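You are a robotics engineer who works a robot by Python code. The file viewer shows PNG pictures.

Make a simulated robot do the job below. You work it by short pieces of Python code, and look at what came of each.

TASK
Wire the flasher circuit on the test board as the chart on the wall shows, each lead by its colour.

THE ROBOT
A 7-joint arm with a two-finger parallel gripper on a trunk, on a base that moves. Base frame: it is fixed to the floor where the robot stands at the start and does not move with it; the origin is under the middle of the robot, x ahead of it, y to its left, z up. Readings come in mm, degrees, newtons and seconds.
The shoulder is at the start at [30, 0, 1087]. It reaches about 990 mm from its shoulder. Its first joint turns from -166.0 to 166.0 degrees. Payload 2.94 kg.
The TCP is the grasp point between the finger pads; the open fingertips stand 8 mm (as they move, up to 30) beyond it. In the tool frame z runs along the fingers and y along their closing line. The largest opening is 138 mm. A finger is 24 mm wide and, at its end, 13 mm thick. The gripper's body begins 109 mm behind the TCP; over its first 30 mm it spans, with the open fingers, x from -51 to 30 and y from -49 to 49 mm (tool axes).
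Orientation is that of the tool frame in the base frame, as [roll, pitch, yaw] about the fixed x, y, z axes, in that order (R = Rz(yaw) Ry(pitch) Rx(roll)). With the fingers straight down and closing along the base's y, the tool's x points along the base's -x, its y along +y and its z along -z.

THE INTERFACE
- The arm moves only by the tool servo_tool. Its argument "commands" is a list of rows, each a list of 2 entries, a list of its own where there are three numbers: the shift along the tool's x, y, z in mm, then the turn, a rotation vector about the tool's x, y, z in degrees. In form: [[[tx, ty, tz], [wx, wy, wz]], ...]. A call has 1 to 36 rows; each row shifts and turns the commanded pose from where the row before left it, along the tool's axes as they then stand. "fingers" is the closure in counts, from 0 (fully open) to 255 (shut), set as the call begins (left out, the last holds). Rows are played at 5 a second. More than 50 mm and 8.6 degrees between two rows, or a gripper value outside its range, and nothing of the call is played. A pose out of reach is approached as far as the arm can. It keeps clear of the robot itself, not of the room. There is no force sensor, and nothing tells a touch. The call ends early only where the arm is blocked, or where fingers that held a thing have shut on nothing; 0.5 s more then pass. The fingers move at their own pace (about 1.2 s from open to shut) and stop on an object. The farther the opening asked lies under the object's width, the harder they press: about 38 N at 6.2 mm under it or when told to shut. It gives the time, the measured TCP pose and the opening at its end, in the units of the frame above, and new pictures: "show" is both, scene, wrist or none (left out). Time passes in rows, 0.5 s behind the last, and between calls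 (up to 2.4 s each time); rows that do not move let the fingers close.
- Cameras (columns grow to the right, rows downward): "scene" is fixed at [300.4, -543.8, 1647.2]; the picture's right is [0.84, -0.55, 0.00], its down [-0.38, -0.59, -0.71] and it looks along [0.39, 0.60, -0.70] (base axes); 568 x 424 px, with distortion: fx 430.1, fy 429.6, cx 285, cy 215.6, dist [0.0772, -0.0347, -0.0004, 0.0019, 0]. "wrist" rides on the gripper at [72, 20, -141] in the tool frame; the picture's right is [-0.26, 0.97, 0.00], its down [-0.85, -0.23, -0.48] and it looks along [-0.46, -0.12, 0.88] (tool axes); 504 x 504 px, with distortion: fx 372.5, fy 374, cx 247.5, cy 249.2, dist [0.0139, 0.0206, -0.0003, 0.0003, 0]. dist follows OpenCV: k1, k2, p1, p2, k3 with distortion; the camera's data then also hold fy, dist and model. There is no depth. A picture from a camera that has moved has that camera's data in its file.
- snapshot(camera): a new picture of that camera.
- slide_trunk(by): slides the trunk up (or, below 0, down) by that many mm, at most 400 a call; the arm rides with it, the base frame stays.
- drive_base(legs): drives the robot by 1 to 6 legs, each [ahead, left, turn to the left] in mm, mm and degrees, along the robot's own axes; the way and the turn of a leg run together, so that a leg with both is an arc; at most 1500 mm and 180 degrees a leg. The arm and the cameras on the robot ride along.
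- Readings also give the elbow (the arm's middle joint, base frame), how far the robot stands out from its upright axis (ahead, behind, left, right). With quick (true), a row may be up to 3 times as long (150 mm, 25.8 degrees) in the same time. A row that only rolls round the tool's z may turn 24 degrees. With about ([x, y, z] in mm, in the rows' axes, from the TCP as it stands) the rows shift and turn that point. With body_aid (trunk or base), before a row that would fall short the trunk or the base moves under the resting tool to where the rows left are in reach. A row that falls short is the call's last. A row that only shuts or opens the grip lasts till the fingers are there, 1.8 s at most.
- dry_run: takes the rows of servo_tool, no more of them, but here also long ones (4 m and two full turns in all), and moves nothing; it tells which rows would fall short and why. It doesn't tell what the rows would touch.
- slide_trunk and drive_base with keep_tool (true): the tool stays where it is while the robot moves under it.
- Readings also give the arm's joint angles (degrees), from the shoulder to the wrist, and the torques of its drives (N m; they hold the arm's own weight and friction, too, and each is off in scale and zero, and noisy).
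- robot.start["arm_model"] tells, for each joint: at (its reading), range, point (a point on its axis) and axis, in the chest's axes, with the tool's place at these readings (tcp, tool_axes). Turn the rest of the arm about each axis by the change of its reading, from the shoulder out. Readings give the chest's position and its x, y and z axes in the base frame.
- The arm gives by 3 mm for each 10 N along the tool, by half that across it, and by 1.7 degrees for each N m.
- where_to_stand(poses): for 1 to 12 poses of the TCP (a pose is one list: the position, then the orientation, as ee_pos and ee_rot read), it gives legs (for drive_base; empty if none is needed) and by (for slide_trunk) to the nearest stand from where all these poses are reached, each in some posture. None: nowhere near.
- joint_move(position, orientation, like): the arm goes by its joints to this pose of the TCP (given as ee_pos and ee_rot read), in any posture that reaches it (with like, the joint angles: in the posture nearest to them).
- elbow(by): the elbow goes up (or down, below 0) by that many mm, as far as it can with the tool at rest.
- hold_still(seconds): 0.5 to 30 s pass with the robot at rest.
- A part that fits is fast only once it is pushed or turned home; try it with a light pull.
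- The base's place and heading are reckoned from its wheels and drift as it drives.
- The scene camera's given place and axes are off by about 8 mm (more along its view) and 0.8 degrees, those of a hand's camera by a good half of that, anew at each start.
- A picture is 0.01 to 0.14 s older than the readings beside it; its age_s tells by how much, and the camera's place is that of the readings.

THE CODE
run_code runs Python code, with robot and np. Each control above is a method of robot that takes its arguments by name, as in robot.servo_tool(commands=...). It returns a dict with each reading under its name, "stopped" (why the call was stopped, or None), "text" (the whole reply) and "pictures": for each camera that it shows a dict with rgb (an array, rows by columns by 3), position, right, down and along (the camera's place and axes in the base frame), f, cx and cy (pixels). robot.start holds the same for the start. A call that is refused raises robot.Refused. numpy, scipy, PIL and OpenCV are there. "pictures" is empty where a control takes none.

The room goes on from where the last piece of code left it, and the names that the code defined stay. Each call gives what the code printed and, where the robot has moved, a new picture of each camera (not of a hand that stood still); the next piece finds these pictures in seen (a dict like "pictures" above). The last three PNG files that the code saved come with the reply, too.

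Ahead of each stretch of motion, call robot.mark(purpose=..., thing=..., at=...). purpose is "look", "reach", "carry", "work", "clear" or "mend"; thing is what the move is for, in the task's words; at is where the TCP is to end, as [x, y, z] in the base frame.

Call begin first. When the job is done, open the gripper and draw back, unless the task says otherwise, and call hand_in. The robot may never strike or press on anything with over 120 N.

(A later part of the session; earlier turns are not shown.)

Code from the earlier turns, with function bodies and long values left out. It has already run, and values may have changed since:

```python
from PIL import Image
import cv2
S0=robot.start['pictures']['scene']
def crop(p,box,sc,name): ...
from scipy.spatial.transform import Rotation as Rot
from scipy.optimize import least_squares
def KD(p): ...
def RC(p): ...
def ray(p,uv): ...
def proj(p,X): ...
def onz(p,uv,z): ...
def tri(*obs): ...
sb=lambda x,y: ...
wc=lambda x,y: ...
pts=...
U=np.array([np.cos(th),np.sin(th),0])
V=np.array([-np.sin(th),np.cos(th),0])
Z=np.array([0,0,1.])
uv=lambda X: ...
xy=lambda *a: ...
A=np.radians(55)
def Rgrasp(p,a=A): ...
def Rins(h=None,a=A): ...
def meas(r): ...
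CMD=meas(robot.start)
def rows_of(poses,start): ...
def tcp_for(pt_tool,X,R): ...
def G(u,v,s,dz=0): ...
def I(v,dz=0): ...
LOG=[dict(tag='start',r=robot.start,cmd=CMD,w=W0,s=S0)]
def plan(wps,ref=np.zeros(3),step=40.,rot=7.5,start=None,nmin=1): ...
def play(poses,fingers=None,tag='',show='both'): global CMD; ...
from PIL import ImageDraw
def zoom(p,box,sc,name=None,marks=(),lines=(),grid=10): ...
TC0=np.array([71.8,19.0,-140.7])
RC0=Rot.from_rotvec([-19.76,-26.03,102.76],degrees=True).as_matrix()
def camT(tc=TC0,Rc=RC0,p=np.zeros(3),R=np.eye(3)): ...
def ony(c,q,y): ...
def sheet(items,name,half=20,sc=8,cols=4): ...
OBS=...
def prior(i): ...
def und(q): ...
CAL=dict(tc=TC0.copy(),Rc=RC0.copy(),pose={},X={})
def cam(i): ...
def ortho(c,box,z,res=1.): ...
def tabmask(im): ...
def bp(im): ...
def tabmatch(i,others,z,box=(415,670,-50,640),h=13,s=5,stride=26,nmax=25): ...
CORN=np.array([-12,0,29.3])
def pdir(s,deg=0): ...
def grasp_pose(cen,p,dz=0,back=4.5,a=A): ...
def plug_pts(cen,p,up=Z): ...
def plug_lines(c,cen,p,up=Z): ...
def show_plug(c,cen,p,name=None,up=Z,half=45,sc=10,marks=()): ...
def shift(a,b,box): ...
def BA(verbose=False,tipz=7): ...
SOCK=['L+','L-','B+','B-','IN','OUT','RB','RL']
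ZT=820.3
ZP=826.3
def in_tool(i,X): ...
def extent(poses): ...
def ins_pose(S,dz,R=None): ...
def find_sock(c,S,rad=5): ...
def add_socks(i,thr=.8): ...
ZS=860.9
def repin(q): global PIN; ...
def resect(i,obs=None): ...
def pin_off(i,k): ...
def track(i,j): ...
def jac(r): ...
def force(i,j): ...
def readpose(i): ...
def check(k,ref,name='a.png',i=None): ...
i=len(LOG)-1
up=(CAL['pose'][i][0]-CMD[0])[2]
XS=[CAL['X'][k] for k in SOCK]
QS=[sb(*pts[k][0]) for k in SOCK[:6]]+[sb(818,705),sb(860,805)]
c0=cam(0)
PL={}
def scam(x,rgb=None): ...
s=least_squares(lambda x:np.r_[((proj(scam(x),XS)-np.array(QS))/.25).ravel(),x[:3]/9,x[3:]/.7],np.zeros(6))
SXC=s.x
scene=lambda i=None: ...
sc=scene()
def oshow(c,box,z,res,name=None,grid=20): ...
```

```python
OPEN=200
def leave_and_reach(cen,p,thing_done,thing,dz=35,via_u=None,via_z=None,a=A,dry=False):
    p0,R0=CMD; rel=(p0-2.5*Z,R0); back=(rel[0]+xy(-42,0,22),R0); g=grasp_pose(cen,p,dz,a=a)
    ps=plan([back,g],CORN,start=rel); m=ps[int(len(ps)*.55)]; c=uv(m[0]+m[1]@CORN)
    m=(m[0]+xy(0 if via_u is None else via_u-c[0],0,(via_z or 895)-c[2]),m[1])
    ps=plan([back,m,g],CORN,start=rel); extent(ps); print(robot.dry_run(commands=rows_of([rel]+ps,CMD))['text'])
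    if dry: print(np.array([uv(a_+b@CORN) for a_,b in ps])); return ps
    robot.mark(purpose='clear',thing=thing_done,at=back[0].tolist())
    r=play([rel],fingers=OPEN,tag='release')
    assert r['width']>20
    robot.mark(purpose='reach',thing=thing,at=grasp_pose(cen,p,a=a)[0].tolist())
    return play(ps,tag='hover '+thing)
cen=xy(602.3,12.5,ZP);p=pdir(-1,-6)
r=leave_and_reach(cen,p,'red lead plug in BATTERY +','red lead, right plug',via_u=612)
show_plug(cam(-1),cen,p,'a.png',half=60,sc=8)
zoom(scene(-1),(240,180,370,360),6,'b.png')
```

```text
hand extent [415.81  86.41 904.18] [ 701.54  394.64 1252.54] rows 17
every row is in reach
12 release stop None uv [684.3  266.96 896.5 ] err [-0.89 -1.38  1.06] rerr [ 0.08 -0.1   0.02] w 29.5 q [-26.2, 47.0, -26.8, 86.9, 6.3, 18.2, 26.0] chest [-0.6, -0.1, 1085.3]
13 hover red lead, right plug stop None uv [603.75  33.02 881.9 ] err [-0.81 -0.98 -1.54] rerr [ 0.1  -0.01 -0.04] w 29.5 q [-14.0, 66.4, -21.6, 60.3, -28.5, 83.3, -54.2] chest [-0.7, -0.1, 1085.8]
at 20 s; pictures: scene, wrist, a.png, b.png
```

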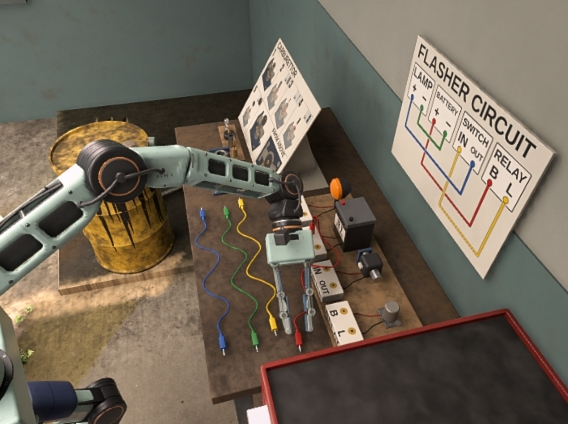

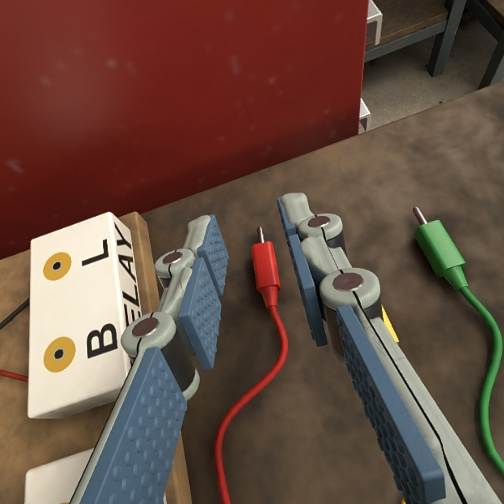

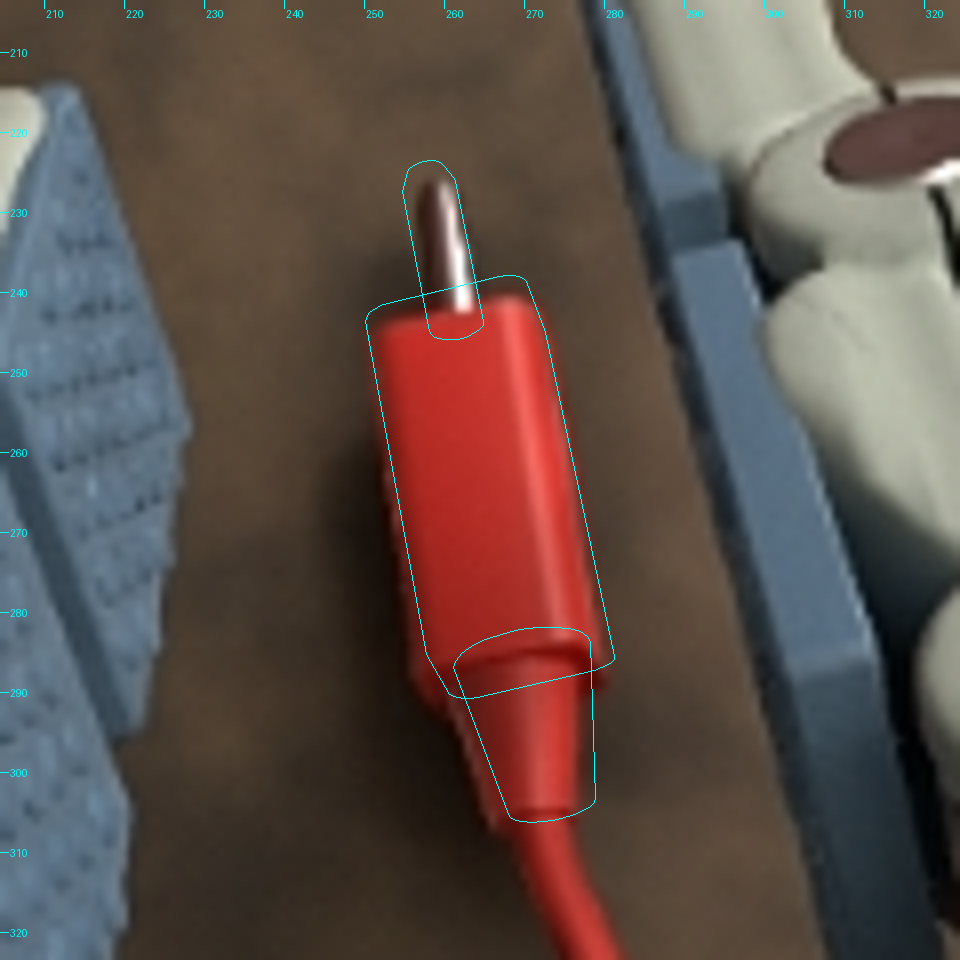

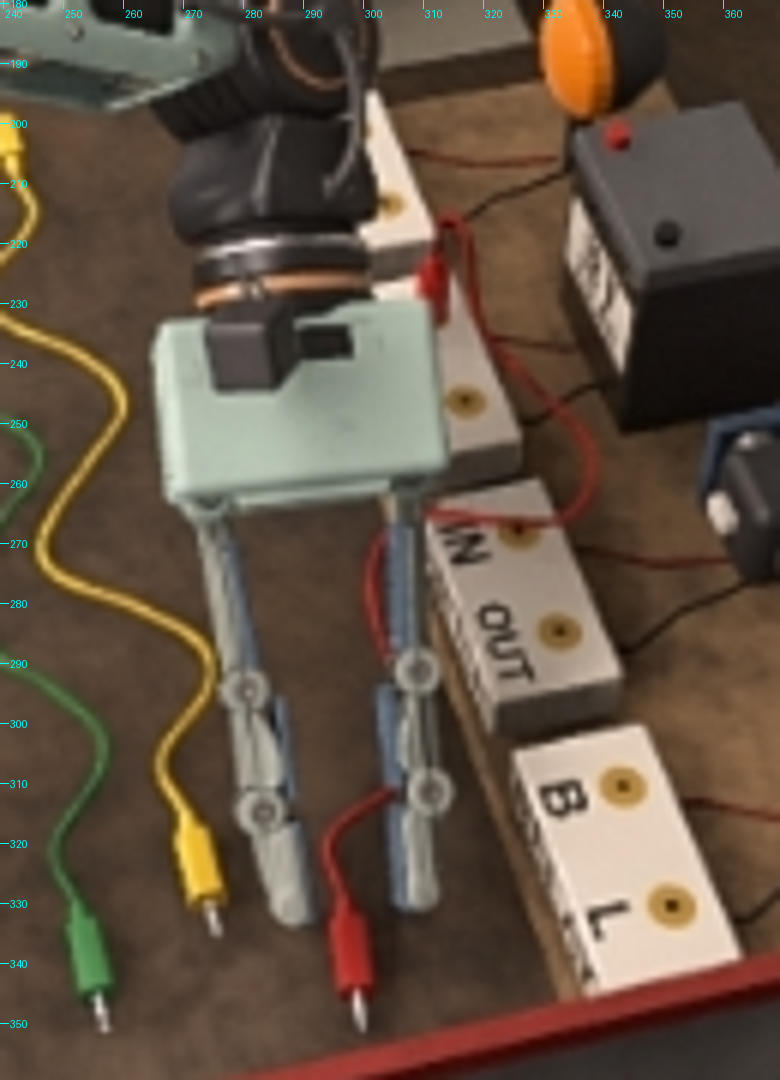

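```python
from scipy.optimize import minimize
def plug_pts(cen,p,up=Z):
    s=np.cross(up,p); s/=np.linalg.norm(s); n=np.cross(p,s); t=np.radians(np.arange(0,360,15)+7.5)
    sec=np.c_[3.9*np.sign(np.cos(t))+2*np.cos(t),3.9*np.sign(np.sin(t))+2*np.sin(t)]; cir=np.c_[np.cos(t),np.sin(t)]
    ring=lambda q,l: cen+l*p+q[:,:1]*s+q[:,1:]*n
    return [np.vstack([ring(sec,13),ring(sec,-13)]),np.vstack([ring(cir*4.8,-13),ring(cir*3,-24)]),np.vstack([ring(cir*2,13),ring(cir*2,25),ring(cir*1.4,26.4),ring(cir*.3,27)])]
def cmask(rgb,col):
    f=np.asarray(rgb).astype(np.float32); r,g,b=f[...,0],f[...,1],f[...,2]; t=r+g+b+25
    m={'red':((r-g)/t-.13)/.2,'green':((g-r)/t+.03)/.16,'blue':((b-r)/t+.04)/.16,'yellow':((g-b)/t-.11)/.12}[col]
    return np.clip(m,0,1)
def fit_plug(c,cen,p,col,half=50,freez=False):
    q=proj(c,cen); x0,y0=max(0,int(q[0]-half)),max(0,int(q[1]-half)); M=cmask(c['rgb'],col)[y0:y0+2*half,x0:x0+2*half]; H,W_=M.shape; ss=4
    def pose(x):
        pp=Rot.from_rotvec([0,0,x[2]],degrees=True).apply(p); return cen+xy(x[0],x[1],x[3] if freez else 0),pp
    def f(x):
        im=np.zeros((H*ss,W_*ss),np.uint8)
        for P in plug_pts(*pose(x))[:2]:
            h=cv2.convexHull(proj(c,P).astype(np.float32))[:,0]; cv2.fillConvexPoly(im,np.round((((h-[x0,y0])+.5)*ss-.5)*16).astype(np.int32),255,cv2.LINE_AA,4)
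        m=cv2.GaussianBlur(cv2.resize(im.astype(np.float32)/255,(W_,H),interpolation=cv2.INTER_AREA),(0,0),.7)
        return ((m-M)**2).sum()
    n=4 if freez else 3; x=np.zeros(n)
    for st in (3,1): s=minimize(f,x,method='Nelder-Mead',options=dict(initial_simplex=np.vstack([x,x+np.eye(n)*st]),xatol=.02,fatol=.02)); x=s.x
    ce,pp=pose(x); print(col,'centre',uv(ce),'dir',uv(pp),'moved',x,'cost',round(float(s.fun),1)); return ce,pp
i=len(LOG)-1; add_socks(i); resect(i)
cen,p=fit_plug(cam(i),cen,p,'red')
PL['gr_r'],_p=fit_plug(cam(i),PL['gr_r'],-V,'green')
show_plug(cam(i),cen,p,'a.png',half=60,sc=8)
for q in [(358,135),(366,0)]: print([uv(ray(cam(i),q)[0]+ray(cam(i),q)[1]*t) for t in (250,300,350)])
print('table edge',uv(onz(cam(i),(358,135),ZT)))
extent([grasp_pose(cen,p)])
```

```text
13 [('RB', [58.4, 353.6], np.float64(0.96)), ('RL', [56.3, 265.4], np.float64(0.95))]
resect ['RB', 'RL'] fit-cmd [-1.29 -2.14 -1.29] cost 4.6
red centre [602.29  12.97 826.3 ] dir [-0.16 -0.99  0.  ] moved [-0.01  0.47 -2.92] cost 95.8
green centre [513.57  34.5  826.3 ] dir [-0. -1.  0.] moved [-0.09  1.6  -0.18] cost 84.1
[array([522.81, -49.02, 830.53]), array([508.92, -78.77, 792.82]), array([ 495.03, -108.51,  755.11])]
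[array([504.42, -90.37, 882.52]), array([ 486.85, -128.38,  855.21]), array([ 469.28, -166.4 ,  827.89])]
table edge [519.04 -57.09 820.3 ]
hand extent [568.42  86.13 869.18] [ 705.53  332.98 1077.03] rows 1
at 20 s; pictures: a.png
```

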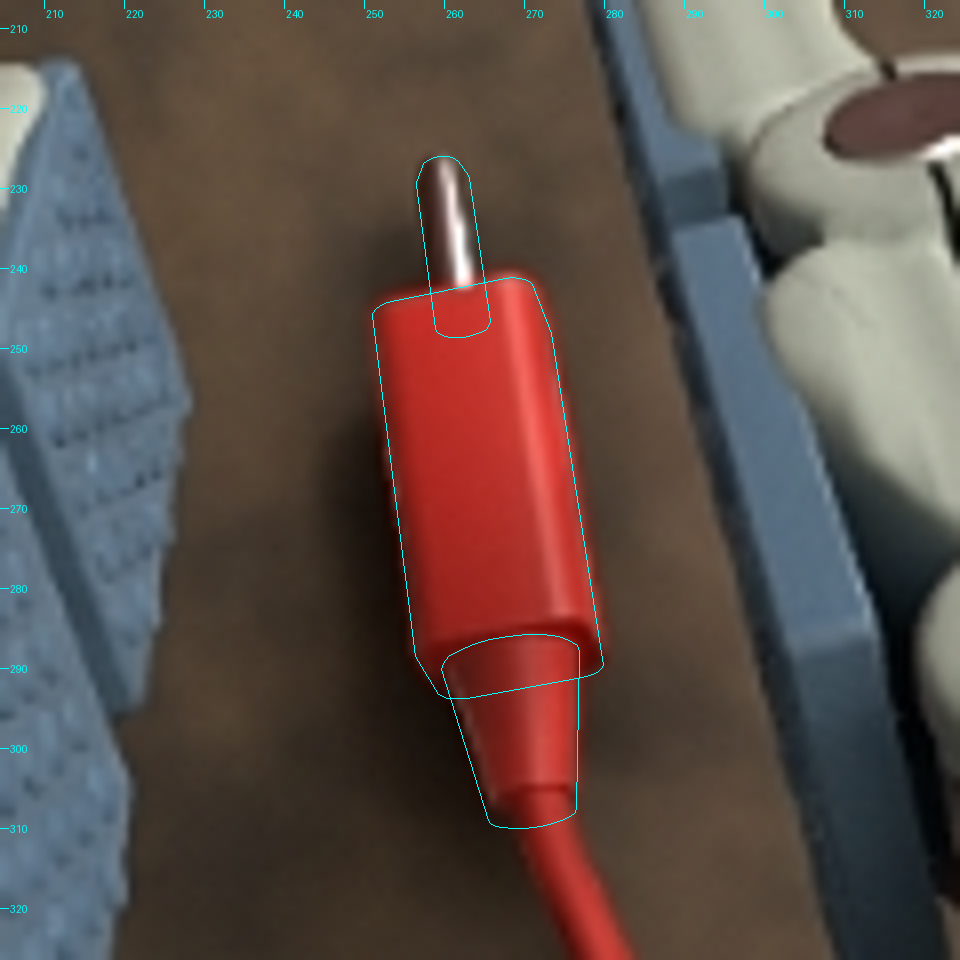

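```python
def descend_grip(cen,p,thing,a=A,dz=0,fingers=None):
    i=len(LOG)-1; off=(CAL['pose'].get(i) or prior(i))[0]-CMD[0]
    g=grasp_pose(cen,p,dz-.3,a=a); g=(g[0]-off,g[1]); robot.mark(purpose='reach',thing=thing,at=g[0].tolist())
    r=play(plan([(g[0]+16*Z,g[1]),g],CORN,step=13),tag='at '+thing,fingers=fingers)
    assert not r['stopped'] and abs((meas(r)[0]-CMD[0]-off)[2])<3
    r=play([CMD],fingers=255,tag='grip '+thing)
    j=len(LOG)-1
    zoom(LOG[j]['w'],(215,175,285,275),10,'a.png',marks=[(244.8,188.3)])
    return r
r=descend_grip(cen,pdir(-1,-7),'red lead, right plug')
for j in (14,15): add_socks(j)
```

```text
14 at red lead, right plug stop None uv [605.33  34.61 847.6 ] err [-0.89 -1.95 -1.83] rerr [ 0.08 -0.13 -0.08] w 29.5 q [-13.2, 70.8, -21.0, 56.9, -27.6, 83.3, -52.6] chest [-0.5, -0.1, 1085.8]
15 grip red lead, right plug stop None uv [605.23  34.58 847.9 ] err [-0.99 -1.98 -1.53] rerr [ 0.08 -0.18  0.01] w 11.7 q [-13.2, 70.7, -21.0, 57.0, -27.7, 83.3, -52.6] chest [-0.6, -0.1, 1085.8]
14 []
15 []
at 22 s; pictures: scene, wrist, a.png
```

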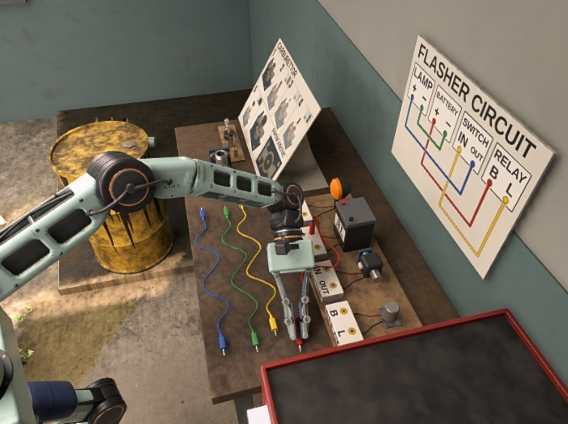

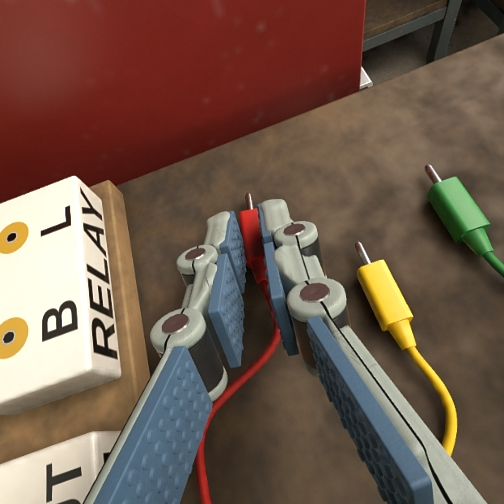

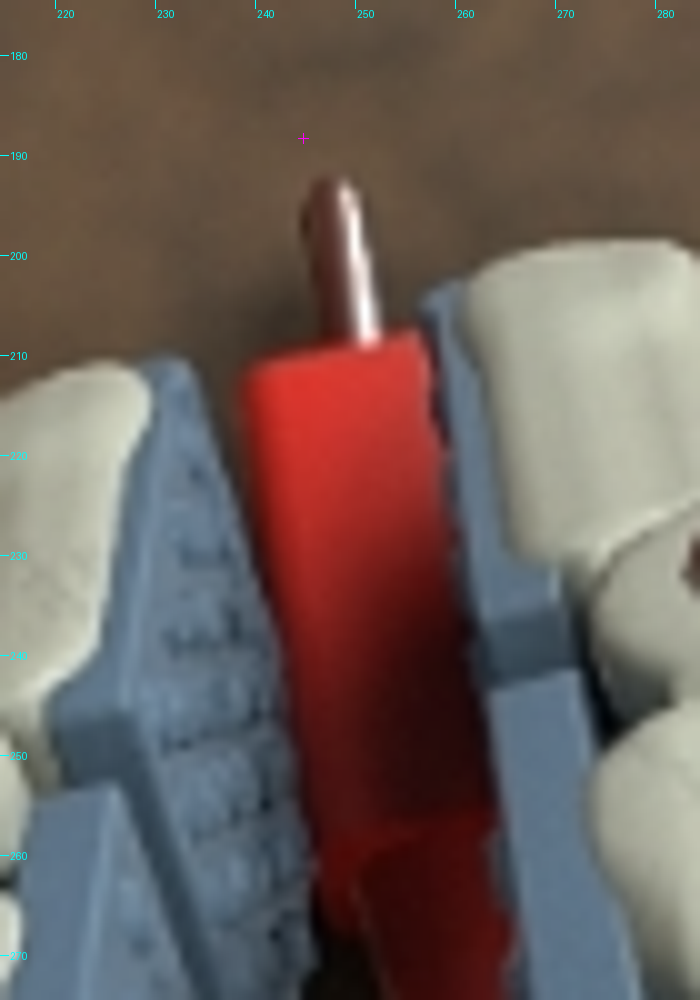

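```python
for k in ('RB','RL'): OBS[k][15]=find_sock(cam(15),CAL['X'][k])[0]; print(OBS[k][15])
resect(15)
PIN=in_tool(15,onz(cam(15),(247.3,191.7),ZP)); print('PIN',PIN)
def carry(k,thing,dz=15,R=None,lift=22,shift=(0,0),dry=False):
    S=CAL['X'][k]; e=ins_pose(S,dz,R); w=(e[0]-CMD[0])*[1,1,0]; up=(CMD[0]+32*Z+5*w/np.linalg.norm(w),CMD[1])
    ps=plan([up,e],PIN); mid=ps[len(ps)//2]; m=uv(mid[0]+mid[1]@PIN)
    ps=plan([up,(mid[0]+xy(shift[0],shift[1],ZS+dz+lift-m[2]),mid[1]),e],PIN)
    extent(ps); t=robot.dry_run(commands=rows_of(ps,CMD))['text']; print(t)
    if dry: print(np.array([uv(a+b@PIN) for a,b in ps])); return ps
    assert 'every row' in t
    robot.mark(purpose='carry',thing=thing,at=ins_pose(S,2,R)[0].tolist())
    r=play(ps,tag='over '+k); i=len(LOG)-1; add_socks(i)
    if any(i in OBS[j] for j in SOCK): resect(i)
    pin_off(i,k); c=cam(i); p_,R_=CAL['pose'].get(i) or prior(i)
    zoom(c,(210,150,285,235),11,'a.png',marks=[proj(c,p_+R_@PIN)]); zoom(scene(-1),(240,180,400,360),6,'b.png')
r=carry('RB','red lead plug to RELAY B',dz=18)
```

```text
(np.float64(8.112692527336463), np.float64(336.990622768497))
(np.float64(11.11250815472954), np.float64(236.7281573846942))
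resect ['RB', 'RL'] fit-cmd [-0.89 -2.65  0.04] cost 4.6
PIN [ 9.19  0.59 53.41]
hand extent [455.   -25.37 893.77] [ 737.3   334.67 1278.94] rows 17
every row is in reach
16 over RB stop None uv [683.88  34.05 927.9 ] err [ 0.28 -0.97 -0.02] rerr [ 0.16 -0.2  -0.02] w 11.7 q [8.2, 33.3, -10.2, 101.4, 18.5, 11.0, -13.2] chest [-0.5, -0.1, 1085.8]
16 [('IN', [465.2, 102.9], np.float64(0.95)), ('OUT', [368.8, 129.9], np.float64(0.96)), ('RB', [243.9, 164.2], np.float64(0.95))]
resect ['OUT', 'IN', 'RB'] fit-cmd [-0.63 -0.94  0.34] cost 3.8
pin - socket [-0.25 -0.96 18.41]
at 26 s; pictures: scene, wrist, a.png, b.png
```

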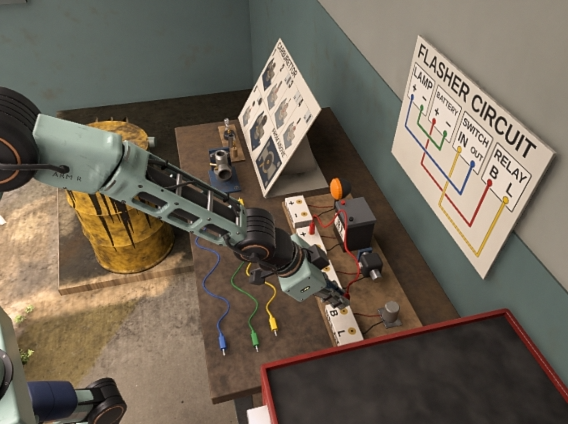

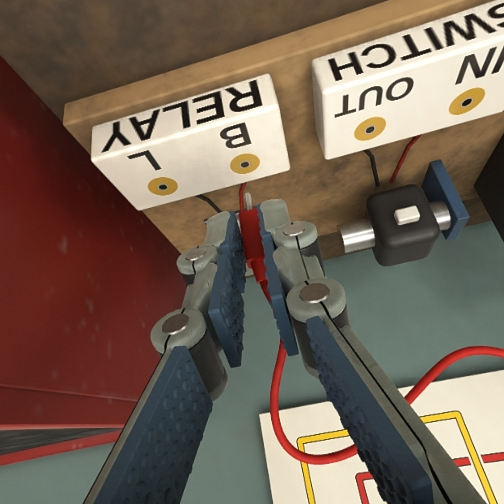

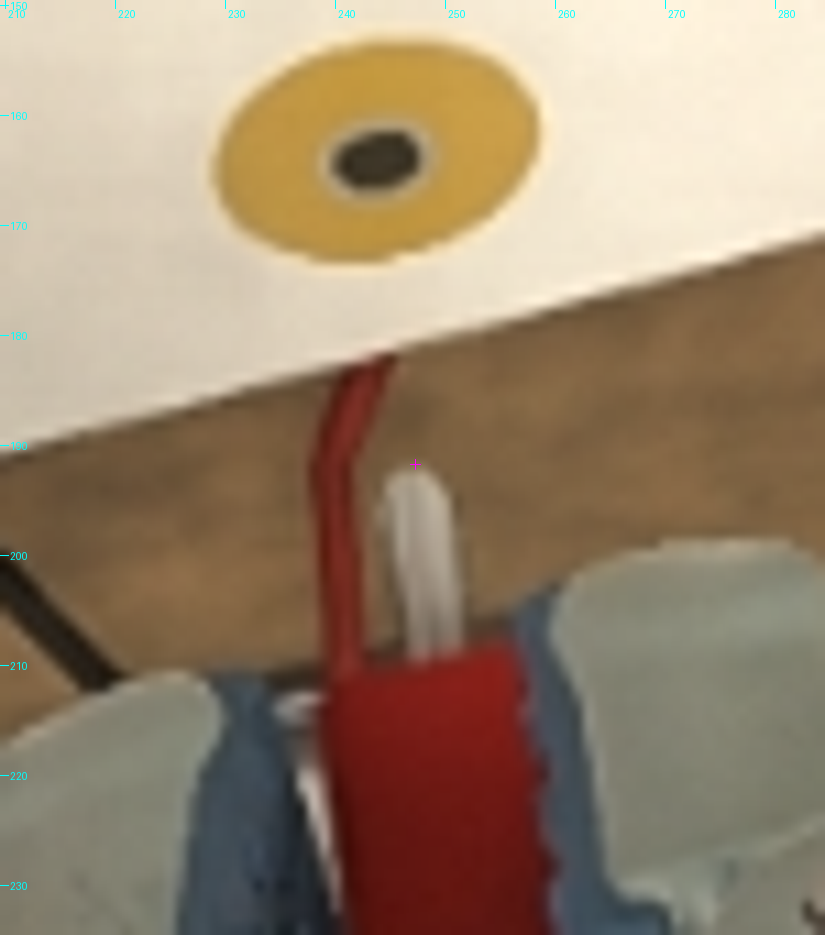

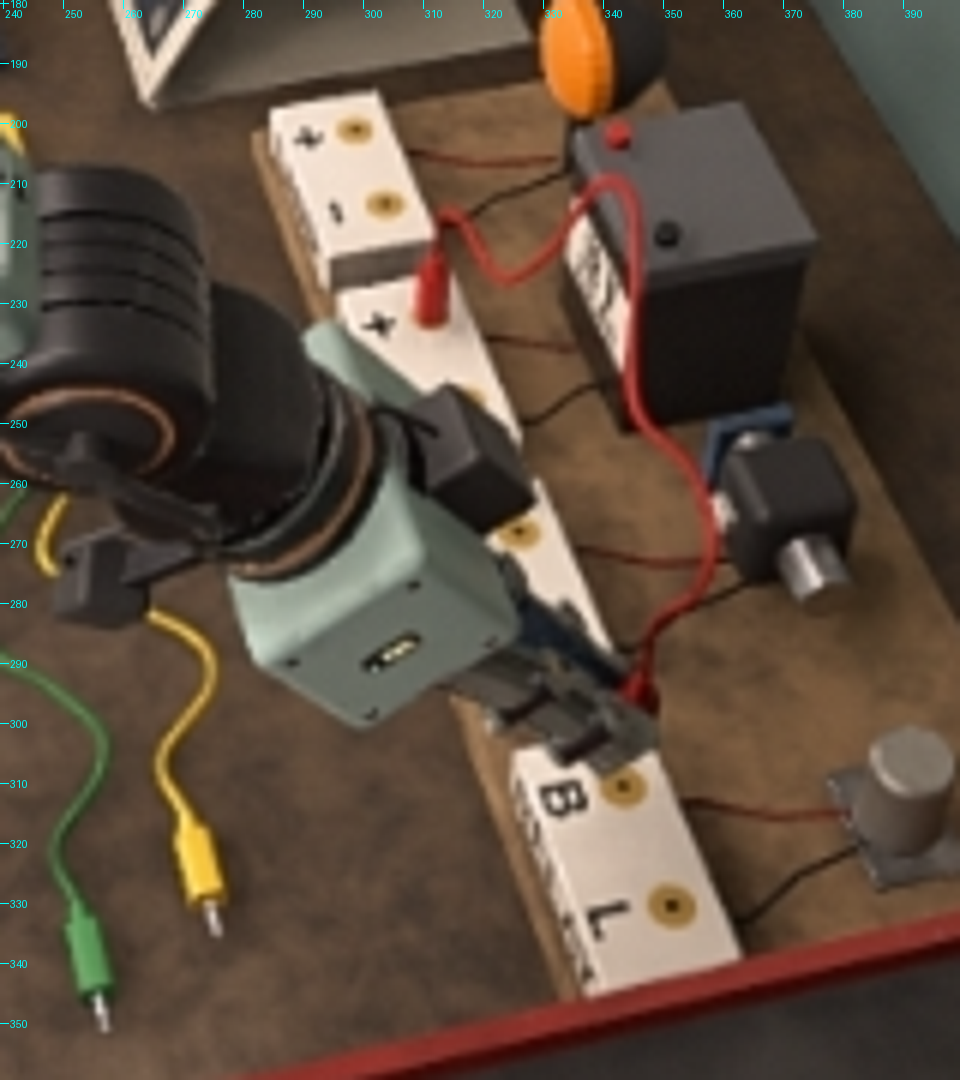

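```python
def find_sock(c,S,rad=5):
    s=uv(S); res=.2; box=(s[0]-16,s[0]+16,s[1]-16,s[1]+16); im=ortho(c,box,s[2],res).astype(np.float32)+1
    gold=np.clip(((im[...,0]-im[...,2])/im[...,0]-.2)/.35,0,1)*(im[...,1]/im[...,0]>.6)*(im[...,0]>70)
    n=101; yy,xx=np.mgrid[:n,:n]-50; rr=np.hypot(xx,yy)*res; T=((rr<8.1)&(rr>3)).astype(np.float32)
    m=cv2.matchTemplate(gold.astype(np.float32),T,cv2.TM_CCOEFF_NORMED); a,b=np.unravel_index(m.argmax(),m.shape); y,x=a+50.,b+50.
    g=im[...,0]; Y,X=np.mgrid[:g.shape[0],:g.shape[1]]
    for it in range(4):
        r_=np.hypot(X-x,Y-y)*res; hi=np.median(g[(r_>4)&(r_<7)]); lo=g[r_<2.5].min(); w=np.clip((hi*.8-g)/(hi*.8-lo+1e-3)/.8,0,1)*(r_<3.8)
        if w.sum()<1: return None,0
        x,y=(w*X).sum()/w.sum(),(w*Y).sum()/w.sum()
    off=np.hypot(x-b-50,y-a-50)*res
    return tuple(proj(c,xy(box[1]-y*res,box[3]-x*res,s[2]))),float(m.max()*(off<1.))
for i in (6,16): add_socks(i,.88)
tabmatch(15,[13,0],ZT,nmax=14)
BA()
PIN=in_tool(15,onz(cam(15),(247.3,191.7),CAL['table']+6)); print('PIN',PIN); repin((247.0,191.7))
print('first PIN now',in_tool(3,onz(cam(3),(244.8,188.3),CAL['table']+6)))
d=pin_off(16,'RB')
```

```text
6 [('L+', [474.5, 119.5], 0.95), ('L-', [373.8, 147.4], 0.93), ('B+', [244.0, 182.9], 0.94), ('B-', [159.1, 206.1], 0.95)]
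16 [('IN', [465.2, 102.9], 0.96), ('OUT', [368.7, 129.9], 0.96), ('RB', [243.9, 164.2], 0.95), ('RL', [161.9, 186.4], 0.95)]
table matches 5
cam [ 2.22 -0.77  8.42 -0.19 -0.26  0.25] sd [0.35 0.3  0.39 0.07 0.07 0.05 0.5 ] table 819.65 rms 0.13 cost 35.1
fingers [-0.21 -0.6 ] [ -0.16   1.04   6.39 -25.47   0.04] [ 0.15  1.86 28.36 -4.23  0.2 ]
L+ [707.21 383.93 860.24] [0.52 0.31 0.54] 0.13
B- [707.18 220.06 860.24] [0.51 0.44 0.55] 0.03
L- [707.18 336.01 860.24] [0.54 0.29 0.56] 0.04
B+ [707.08 268.09 860.24] [0.52 0.35 0.56] 0.03
OUT [707.12 104.12 860.24] [0.57 0.42 0.55] 0.07
RB [706.67  36.54 860.24] [0.52 0.51 0.56] 0.2
RL [706.68 -11.35 860.23] [0.49 0.66 0.55] 0.24
3 fit-cmd [ 0.13 -0.95 -0.73] [ 0.08  0.02 -0.2 ] ee-cmd [-1.79 -1.84 -1.44] cam-cmd [-0.26 -1.38 -1.55]
5 fit-cmd [ 0.36 -0.2  -0.13] [ 0.11 -0.05 -0.03] ee-cmd [ 0.96 -1.18  0.87] cam-cmd [ 0.84 -0.23 -1.2 ]
6 fit-cmd [ 0.2  -0.32 -0.45] [ 0.16  0.03 -0.1 ] ee-cmd [-0.05 -0.44 -0.67] cam-cmd [ 0.56  0.23 -0.75]
13 fit-cmd [-0.92 -0.87 -1.82] [ 0.11 -0.01 -0.13] ee-cmd [-0.81 -0.98 -1.54] cam-cmd [-0.96 -1.36 -2.05]
15 fit-cmd [-0.56 -1.44 -0.36] [ 0.06 -0.09 -0.01] ee-cmd [-0.99 -1.98 -1.53] cam-cmd [-1.74 -1.57 -0.85]
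16 fit-cmd [-0.12 -0.42 -0.3 ] [ 0.09 -0.19  0.02] ee-cmd [ 0.28 -0.97 -0.02] cam-cmd [-0.74 -1.69 -1.69]
PIN [ 9.22  0.73 53.91]
PIN [ 9.26  0.58 53.91]
first PIN now [11.28 -0.06 54.16]
pin - socket [ 0.97 -1.27 17.32]
at 26 s; pictures: none, as the robot has not moved
```

```python
ZS=860.24;ZT=819.65;ZP=825.65; CORN=np.array([-12,0,29.5])
CAL['X']['IN']=onz(cam(16),OBS['IN'][16],ZS); SX={k:CAL['X'][k] for k in SOCK}
def near(k,dz=3.5):
    d=pin_off(-1,k); r=play(plan([(CMD[0]-d+dz*Z,CMD[1])],step=8),tag='near '+k); i=len(LOG)-1
    add_socks(i,.85); resect(i); d=pin_off(i,k); p_,R_=CAL['pose'][i]; c=cam(i)
    zoom(c,(215,160,280,225),12,'c.png',marks=[proj(c,p_+R_@PIN),proj(c,p_+R_@PIN-d[2]*Z)]); return d
d=near('RB')
```

```text
pin - socket [ 0.18 -1.19 17.98]
17 near RB stop None uv [684.16  35.09 911.5 ] err [ 0.74 -1.11 -1.94] rerr [ 0.08 -0.1  -0.08] w 11.7 q [8.9, 34.8, -9.0, 101.8, 18.7, 9.0, -13.5] chest [-0.4, -0.2, 1085.8]
17 [('IN', [476.5, 126.8], 0.95), ('OUT', [375.9, 154.2], 0.95), ('RB', [246.4, 188.9], 0.93), ('RL', [161.5, 211.4], 0.94)]
resect ['OUT', 'IN', 'RB', 'RL'] fit-cmd [-0.01 -0.36 -1.94] cost 1.7
pin - socket [-0.03  0.04  1.83]
at 27 s; pictures: scene, wrist, c.png
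```

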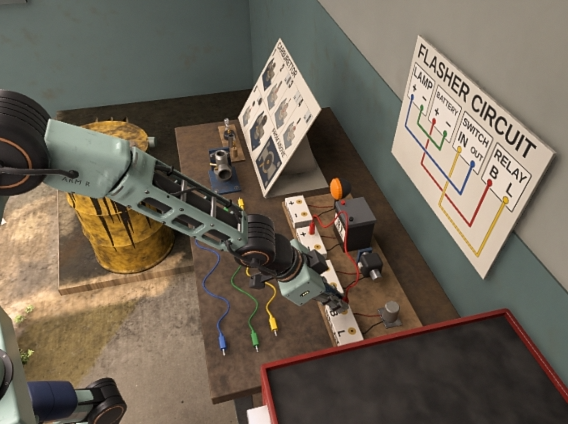

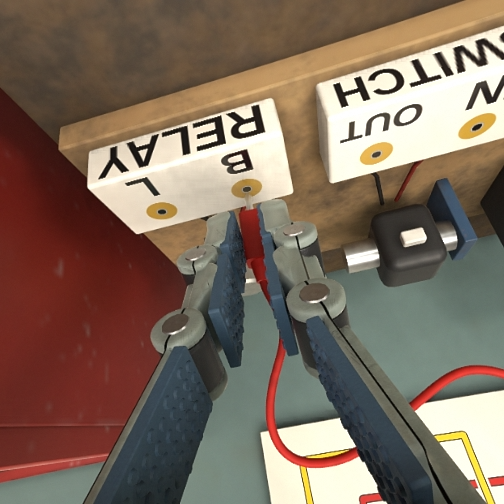

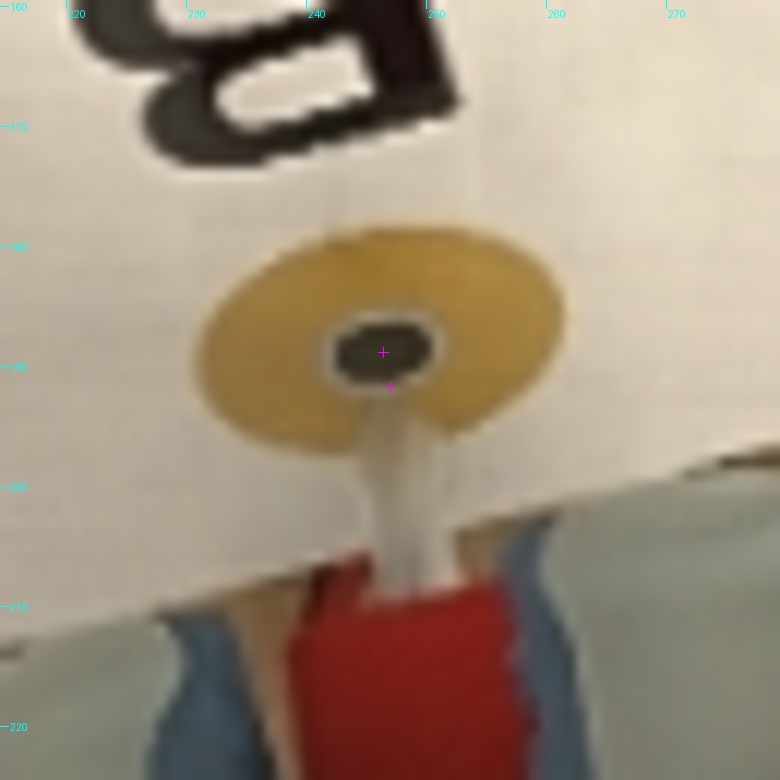

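```python
def insert(k,thing,total=29.5):
    ref=len(LOG)-1; d=pin_off(ref,k); assert np.linalg.norm(d[:2])<1.2
    base=CMD[0]-d; R=CMD[1]; robot.mark(purpose='work',thing=thing,at=(base-15.3*Z).tolist())
    play(plan([(base+min(1,d[2])*Z*.5,R),(base-8*Z,R)],step=4),tag='enter '+k); d=check(k,ref,'a.png')
    if d[2]>-4.3 or force(len(LOG)-1,ref)[2]>9: print('NOT ENTERED?'); return
    play(plan([(base-total*Z,R)],step=4.5),tag='home '+k); d=check(k,ref,'b.png')
    if d[2]>-14.6: print('NOT HOME?'); return
    play(plan([(base+(d[2]+3)*Z,R)],step=6),tag='pull '+k); d=check(k,ref,'c.png')
insert('RB','red lead plug into RELAY B')
```

```text
pin - socket [-0.03  0.04  1.83]
18 enter RB stop None uv [683.59  36.17 903.4 ] err [ 0.14  0.   -0.21] rerr [ 0.08 -0.4   0.02] w 11.7 q [9.6, 35.7, -8.1, 101.9, 18.9, 7.7, -13.8] chest [-0.8, 0.0, 1085.8]
track n 5 fit-cmd [ 0.43 -0.26  0.33] cost 0.6
pin - socket [ 0.95  0.08 -5.58]
force on hand [-0.33  0.12  3.71] robot [1.6, 3.1, -0.1]
19 home RB stop None uv [683.68  35.88 893.9 ] err [ 0.23 -0.28 11.79] rerr [-0.   -1.5  -0.04] w 11.7 q [11.1, 36.9, -6.2, 102.7, 18.9, 4.4, -14.4] chest [-2.2, 1.6, 1085.9]
track n 5 fit-cmd [ 0.16  0.05 11.32] cost 0.7
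pin - socket [  1.62   0.35 -15.63]
force on hand [-4.6   0.17 20.9 ] robot [1.6, 3.1, -0.1]
20 pull RB stop None uv [684.12  35.82 894.9 ] err [ 0.68 -0.34 -4.08] rerr [0.08 0.3  0.12] w 11.7 q [9.8, 36.6, -7.9, 101.7, 18.7, 7.4, -13.7] chest [-0.0, -0.2, 1084.9]
track n 5 fit-cmd [ 1.05  0.11 -4.82] cost 2.2
pin - socket [  1.09   0.46 -15.58]
force on hand [ 3.17 -0.08 -6.58] robot [1.7, 3.1, -0.1]
at 30 s; pictures: scene, wrist, a.png, b.png, c.png
```

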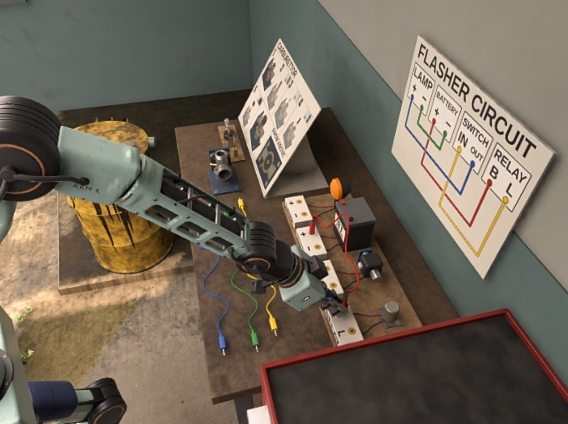

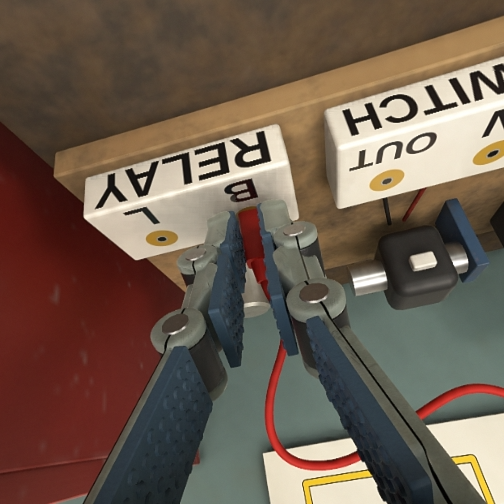

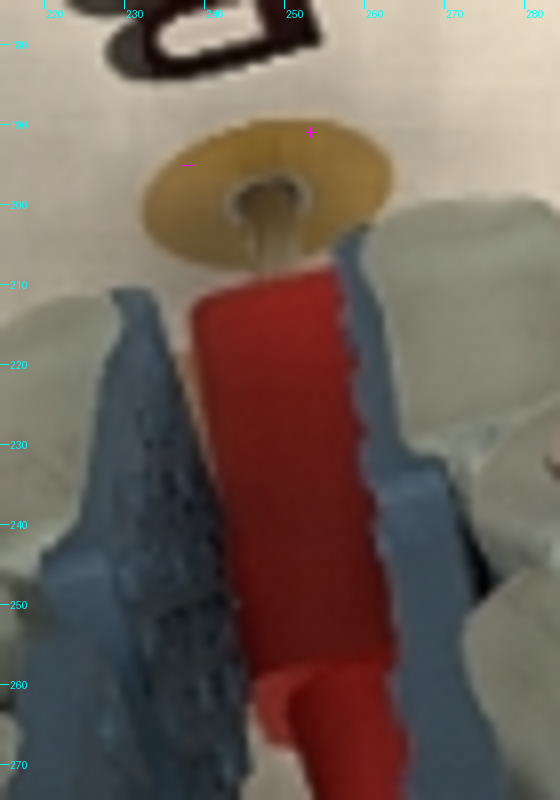

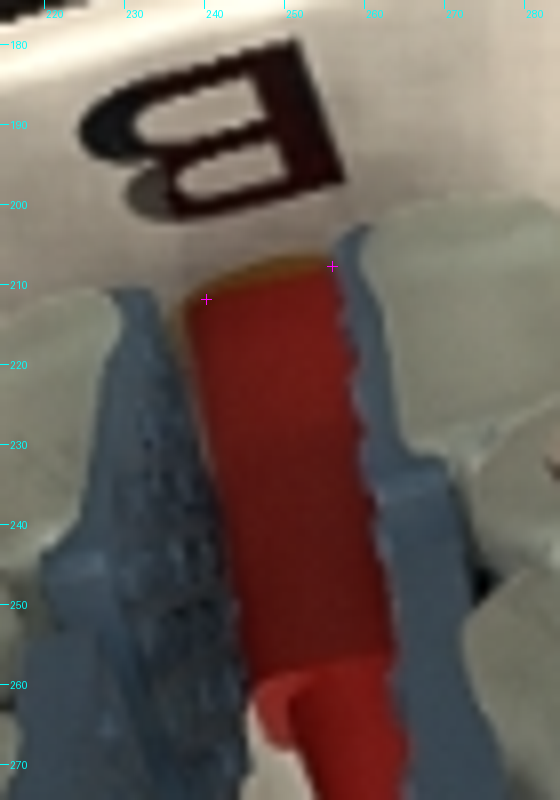

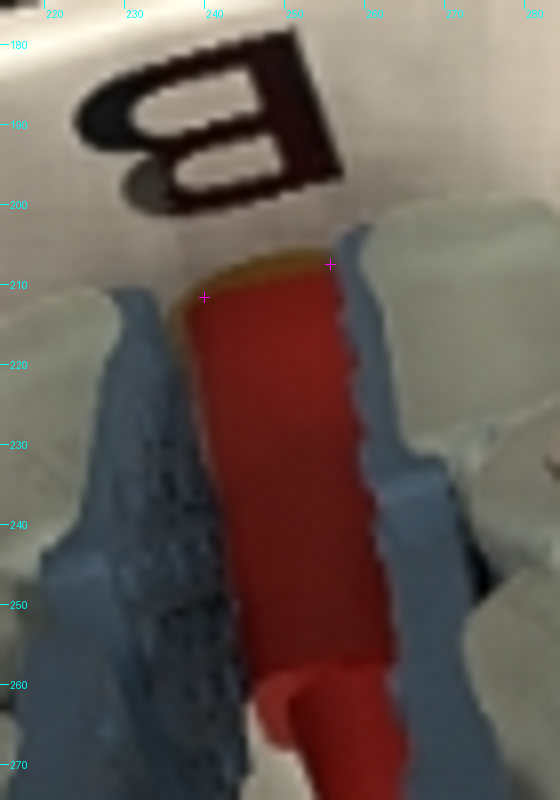

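```python
def leave_and_reach(cen,p,thing_done,thing,dz=35,via_u=None,via_z=None,a=A,dry=False):
    p0,R0=CMD; i=len(LOG)-1; sink=np.clip((CAL['pose'][i][0]-p0)[2]+1,-4,0)
    h=R0[:,0]*[1,1,0]; h/=np.linalg.norm(h)
    rel=(p0+sink*Z,R0); back=(rel[0]+42*h+22*Z,R0); g=grasp_pose(cen,p,dz,a=a)
    ps=plan([back,g],CORN,start=rel); m=ps[int(len(ps)*.55)]; c=uv(m[0]+m[1]@CORN)
    m=(m[0]+xy(0 if via_u is None else via_u-c[0],0,(via_z or 895)-c[2]),m[1])
    ps=plan([back,m,g],CORN,start=rel); extent(ps); t=robot.dry_run(commands=rows_of([rel]+ps,CMD))['text']; print(t)
    if dry: print(np.array([uv(a_+b@CORN) for a_,b in ps])); return ps
    assert 'every row' in t
    robot.mark(purpose='clear',thing=thing_done,at=back[0].tolist())
    r=play([rel],fingers=OPEN,tag='release')
    assert r['width']>20
    robot.mark(purpose='reach',thing=thing,at=grasp_pose(cen,p,a=a)[0].tolist())
    return play(ps,tag='hover '+thing)
cen,p=fit_plug(cam(15),xy(559,60,ZP),-V,'yellow',half=65)
show_plug(cam(15),cen,p,'c.png',half=65,sc=6)
r=leave_and_reach(cen,p,'red lead plug in RELAY B','yellow lead, right plug',via_z=885,dz=30)
i=len(LOG)-1; add_socks(i)
cen,p=fit_plug(cam(i),cen,p,'yellow')
show_plug(cam(-1),cen,p,'a.png',half=60,sc=6)
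zoom(scene(-1),(240,180,400,360),6,'b.png')
```

```text
yellow centre [559.09  61.07 825.65] dir [-0.01 -1.    0.  ] moved [ 0.09  1.07 -0.79] cost 219.8
hand extent [411.2  -19.46 898.64] [ 642.24  377.25 1247.55] rows 18
every row is in reach
21 release stop None uv [681.91  35.18 895.1 ] err [-1.53 -0.99 -0.06] rerr [0.08 0.3  0.12] w 29.7 q [10.0, 36.6, -7.7, 101.7, 18.7, 7.4, -13.8] chest [-1.6, -1.0, 1088.7]
22 hover yellow lead, right plug stop None uv [558.88  82.73 876.6 ] err [-0.51 -0.11 -1.3 ] rerr [-0.   -0.06  0.03] w 29.7 q [-22.4, 61.1, -20.9, 72.8, -29.7, 78.7, -49.1] chest [-1.5, -1.0, 1088.3]
22 []
yellow centre [559.    60.08 825.65] dir [-0. -1.  0.] moved [-0.09 -0.98  0.52] cost 213.3
at 35 s; pictures: scene, wrist, c.png, a.png, b.png
```

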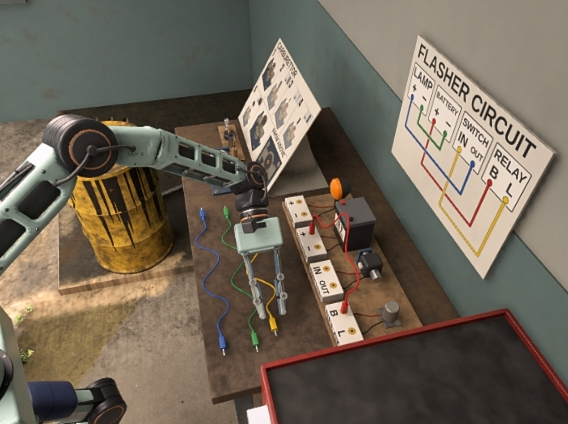

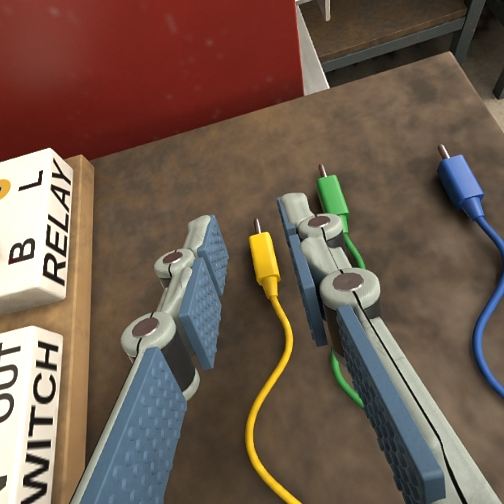

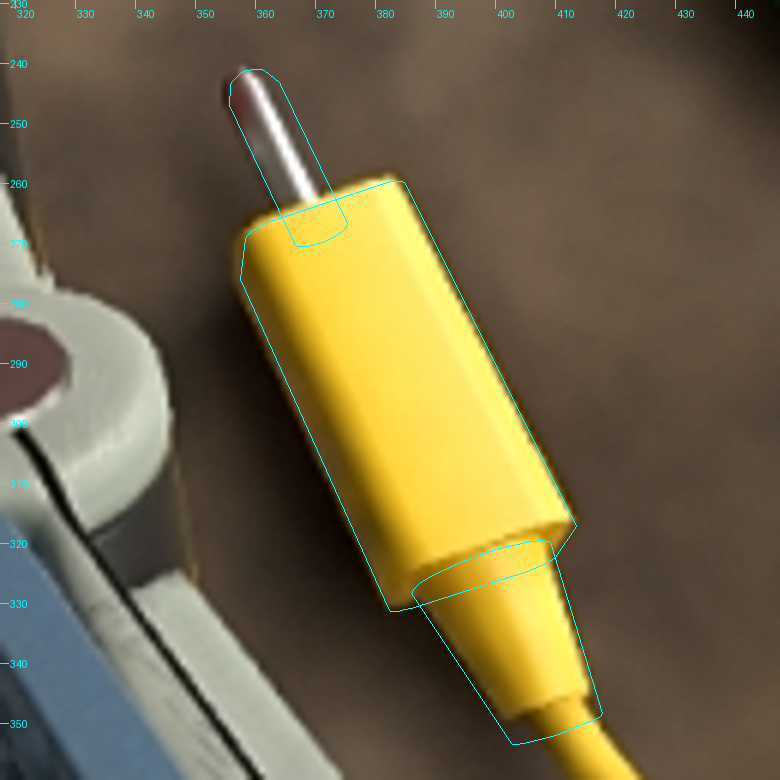

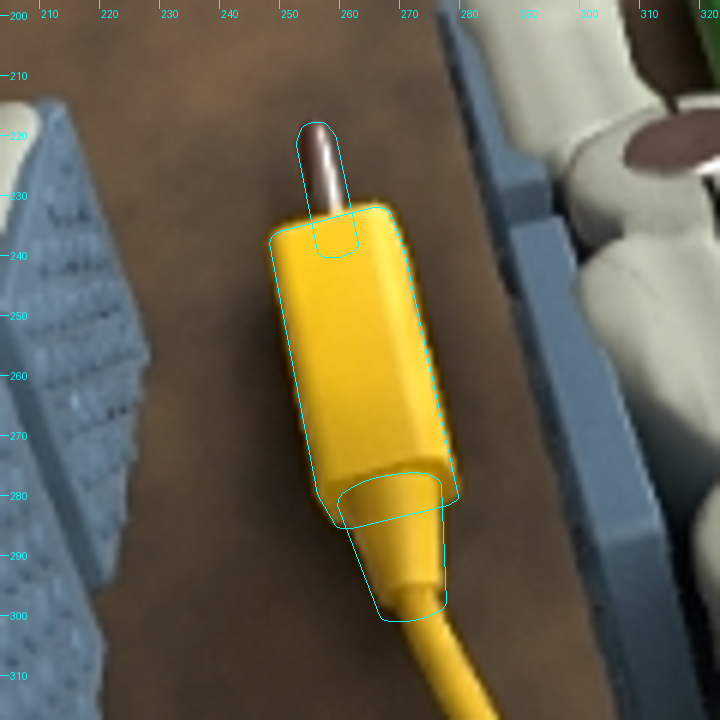

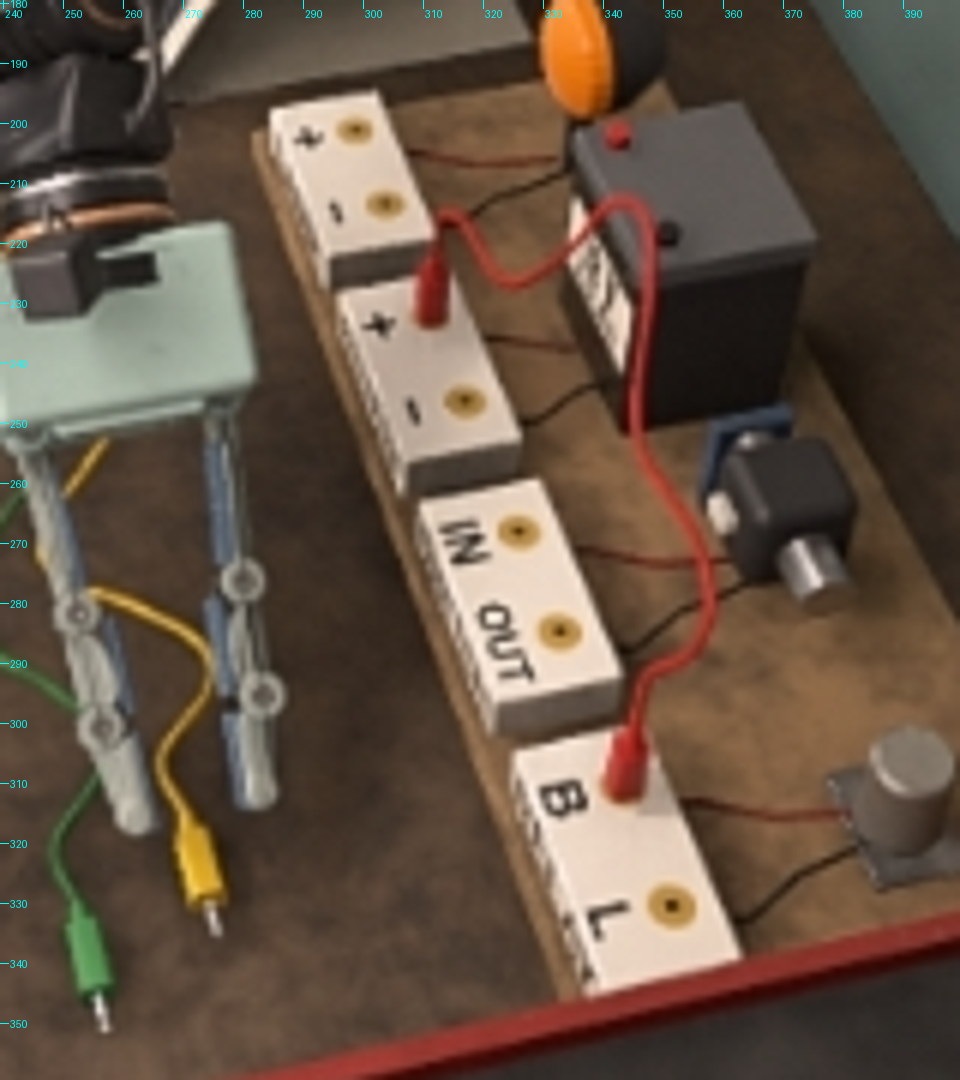

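```python
def vline(obs):
    A_=[];b=[]
    for c,q in obs:
        o,d=ray(c,q);o,d=uv(o)[:2],uv(d)[:2];n=np.array([-d[1],d[0]])/np.linalg.norm(d);A_.append(n);b.append(n@o)
    return np.linalg.lstsq(np.array(A_),np.array(b),rcond=None)[0]
print('cabinet edge',vline([(cam(13),(358,135)),(cam(13),(366.5,0)),(cam(22),(303,95)),(cam(22),(295,0)),(cam(15),(360,88))]))
for z in(950,975,1000,1025):print(uv(onz(scene(),(262,366),z)),uv(onz(scene(),(507,310),z)))
tabmatch(22,[15,13],ZT,nmax=10); BA()
cen,p=fit_plug(cam(22),cen,p,'yellow')
r=descend_grip(cen,p,'yellow lead, right plug')
```

```text
cabinet edge [503.1  -90.92]
[505.99 -84.82 950.  ] [975.49 -83.7  950.  ]
[503.87 -96.66 975.  ] [956.61 -95.58 975.  ]
[ 501.76 -108.5  1000.  ] [ 937.74 -107.47 1000.  ]
[ 499.64 -120.35 1025.  ] [ 918.86 -119.35 1025.  ]
table matches 5
cam [ 2.23 -0.79  8.3  -0.18 -0.27  0.25] sd [0.33 0.29 0.37 0.07 0.07 0.05 0.47] table 819.79 rms 0.13 cost 37.5
fingers [-0.21 -0.6 ] [ -0.16   1.05   6.28 -25.58   0.  ] [ 0.16  1.86 28.24 -4.34  0.17]
L+ [707.08 383.81 860.44] [0.49 0.3  0.5 ] 0.13
B- [707.05 220.01 860.44] [0.49 0.43 0.51] 0.04
L- [707.04 335.91 860.44] [0.52 0.28 0.51] 0.04
B+ [706.95 268.03 860.44] [0.5  0.34 0.51] 0.03
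OUT [706.91 104.1  860.44] [0.53 0.36 0.5 ] 0.03
IN [707.12 151.98 860.44] [0.63 0.38 0.51] 0.08
RB [706.58  36.43 860.45] [0.49 0.46 0.51] 0.17
RL [706.58 -11.43 860.43] [0.46 0.6  0.51] 0.23
6 fit-cmd [ 0.21 -0.33 -0.4 ] [ 0.16  0.03 -0.1 ] ee-cmd [-0.05 -0.44 -0.67] cam-cmd [ 0.56  0.23 -0.75]
13 fit-cmd [-0.99 -1.1  -1.83] [ 0.11 -0.02 -0.14] ee-cmd [-0.81 -0.98 -1.54] cam-cmd [-0.96 -1.36 -2.05]
15 fit-cmd [-0.62 -1.67 -0.35] [ 0.05 -0.1  -0.03] ee-cmd [-0.99 -1.98 -1.53] cam-cmd [-1.74 -1.57 -0.85]
16 fit-cmd [-0.29 -0.4  -0.12] [ 0.07 -0.19  0.05] ee-cmd [ 0.28 -0.97 -0.02] cam-cmd [-0.74 -1.69 -1.69]
17 fit-cmd [-0.18 -0.35 -1.76] [ 0.11 -0.12 -0.06] ee-cmd [ 0.74 -1.11 -1.94] cam-cmd [-1.75  0.3  -2.81]
22 fit-cmd [-0.14  0.71 -0.36] [-0.    0.    0.06] ee-cmd [-0.51 -0.11 -1.3 ] cam-cmd [-0.54  0.66  0.08]
yellow centre [559.27  60.66 825.65] dir [-0. -1.  0.] moved [0.28 0.58 0.12] cost 184.2
23 at yellow lead, right plug stop None uv [560.32  80.06 846.8 ] err [ 0.85 -1.68 -1.16] rerr [-0.1  -0.06 -0.1 ] w 29.7 q [-21.9, 64.2, -20.5, 72.3, -29.8, 76.4, -47.6] chest [-1.5, -1.0, 1088.4]
24 grip yellow lead, right plug stop None uv [560.13  79.99 846.7 ] err [ 0.66 -1.74 -1.26] rerr [-0.1  -0.06 -0.1 ] w 11.6 q [-22.0, 64.1, -20.5, 72.4, -29.7, 76.4, -47.6] chest [-1.5, -1.0, 1088.3]
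at 36 s; pictures: scene, wrist, a.png
```

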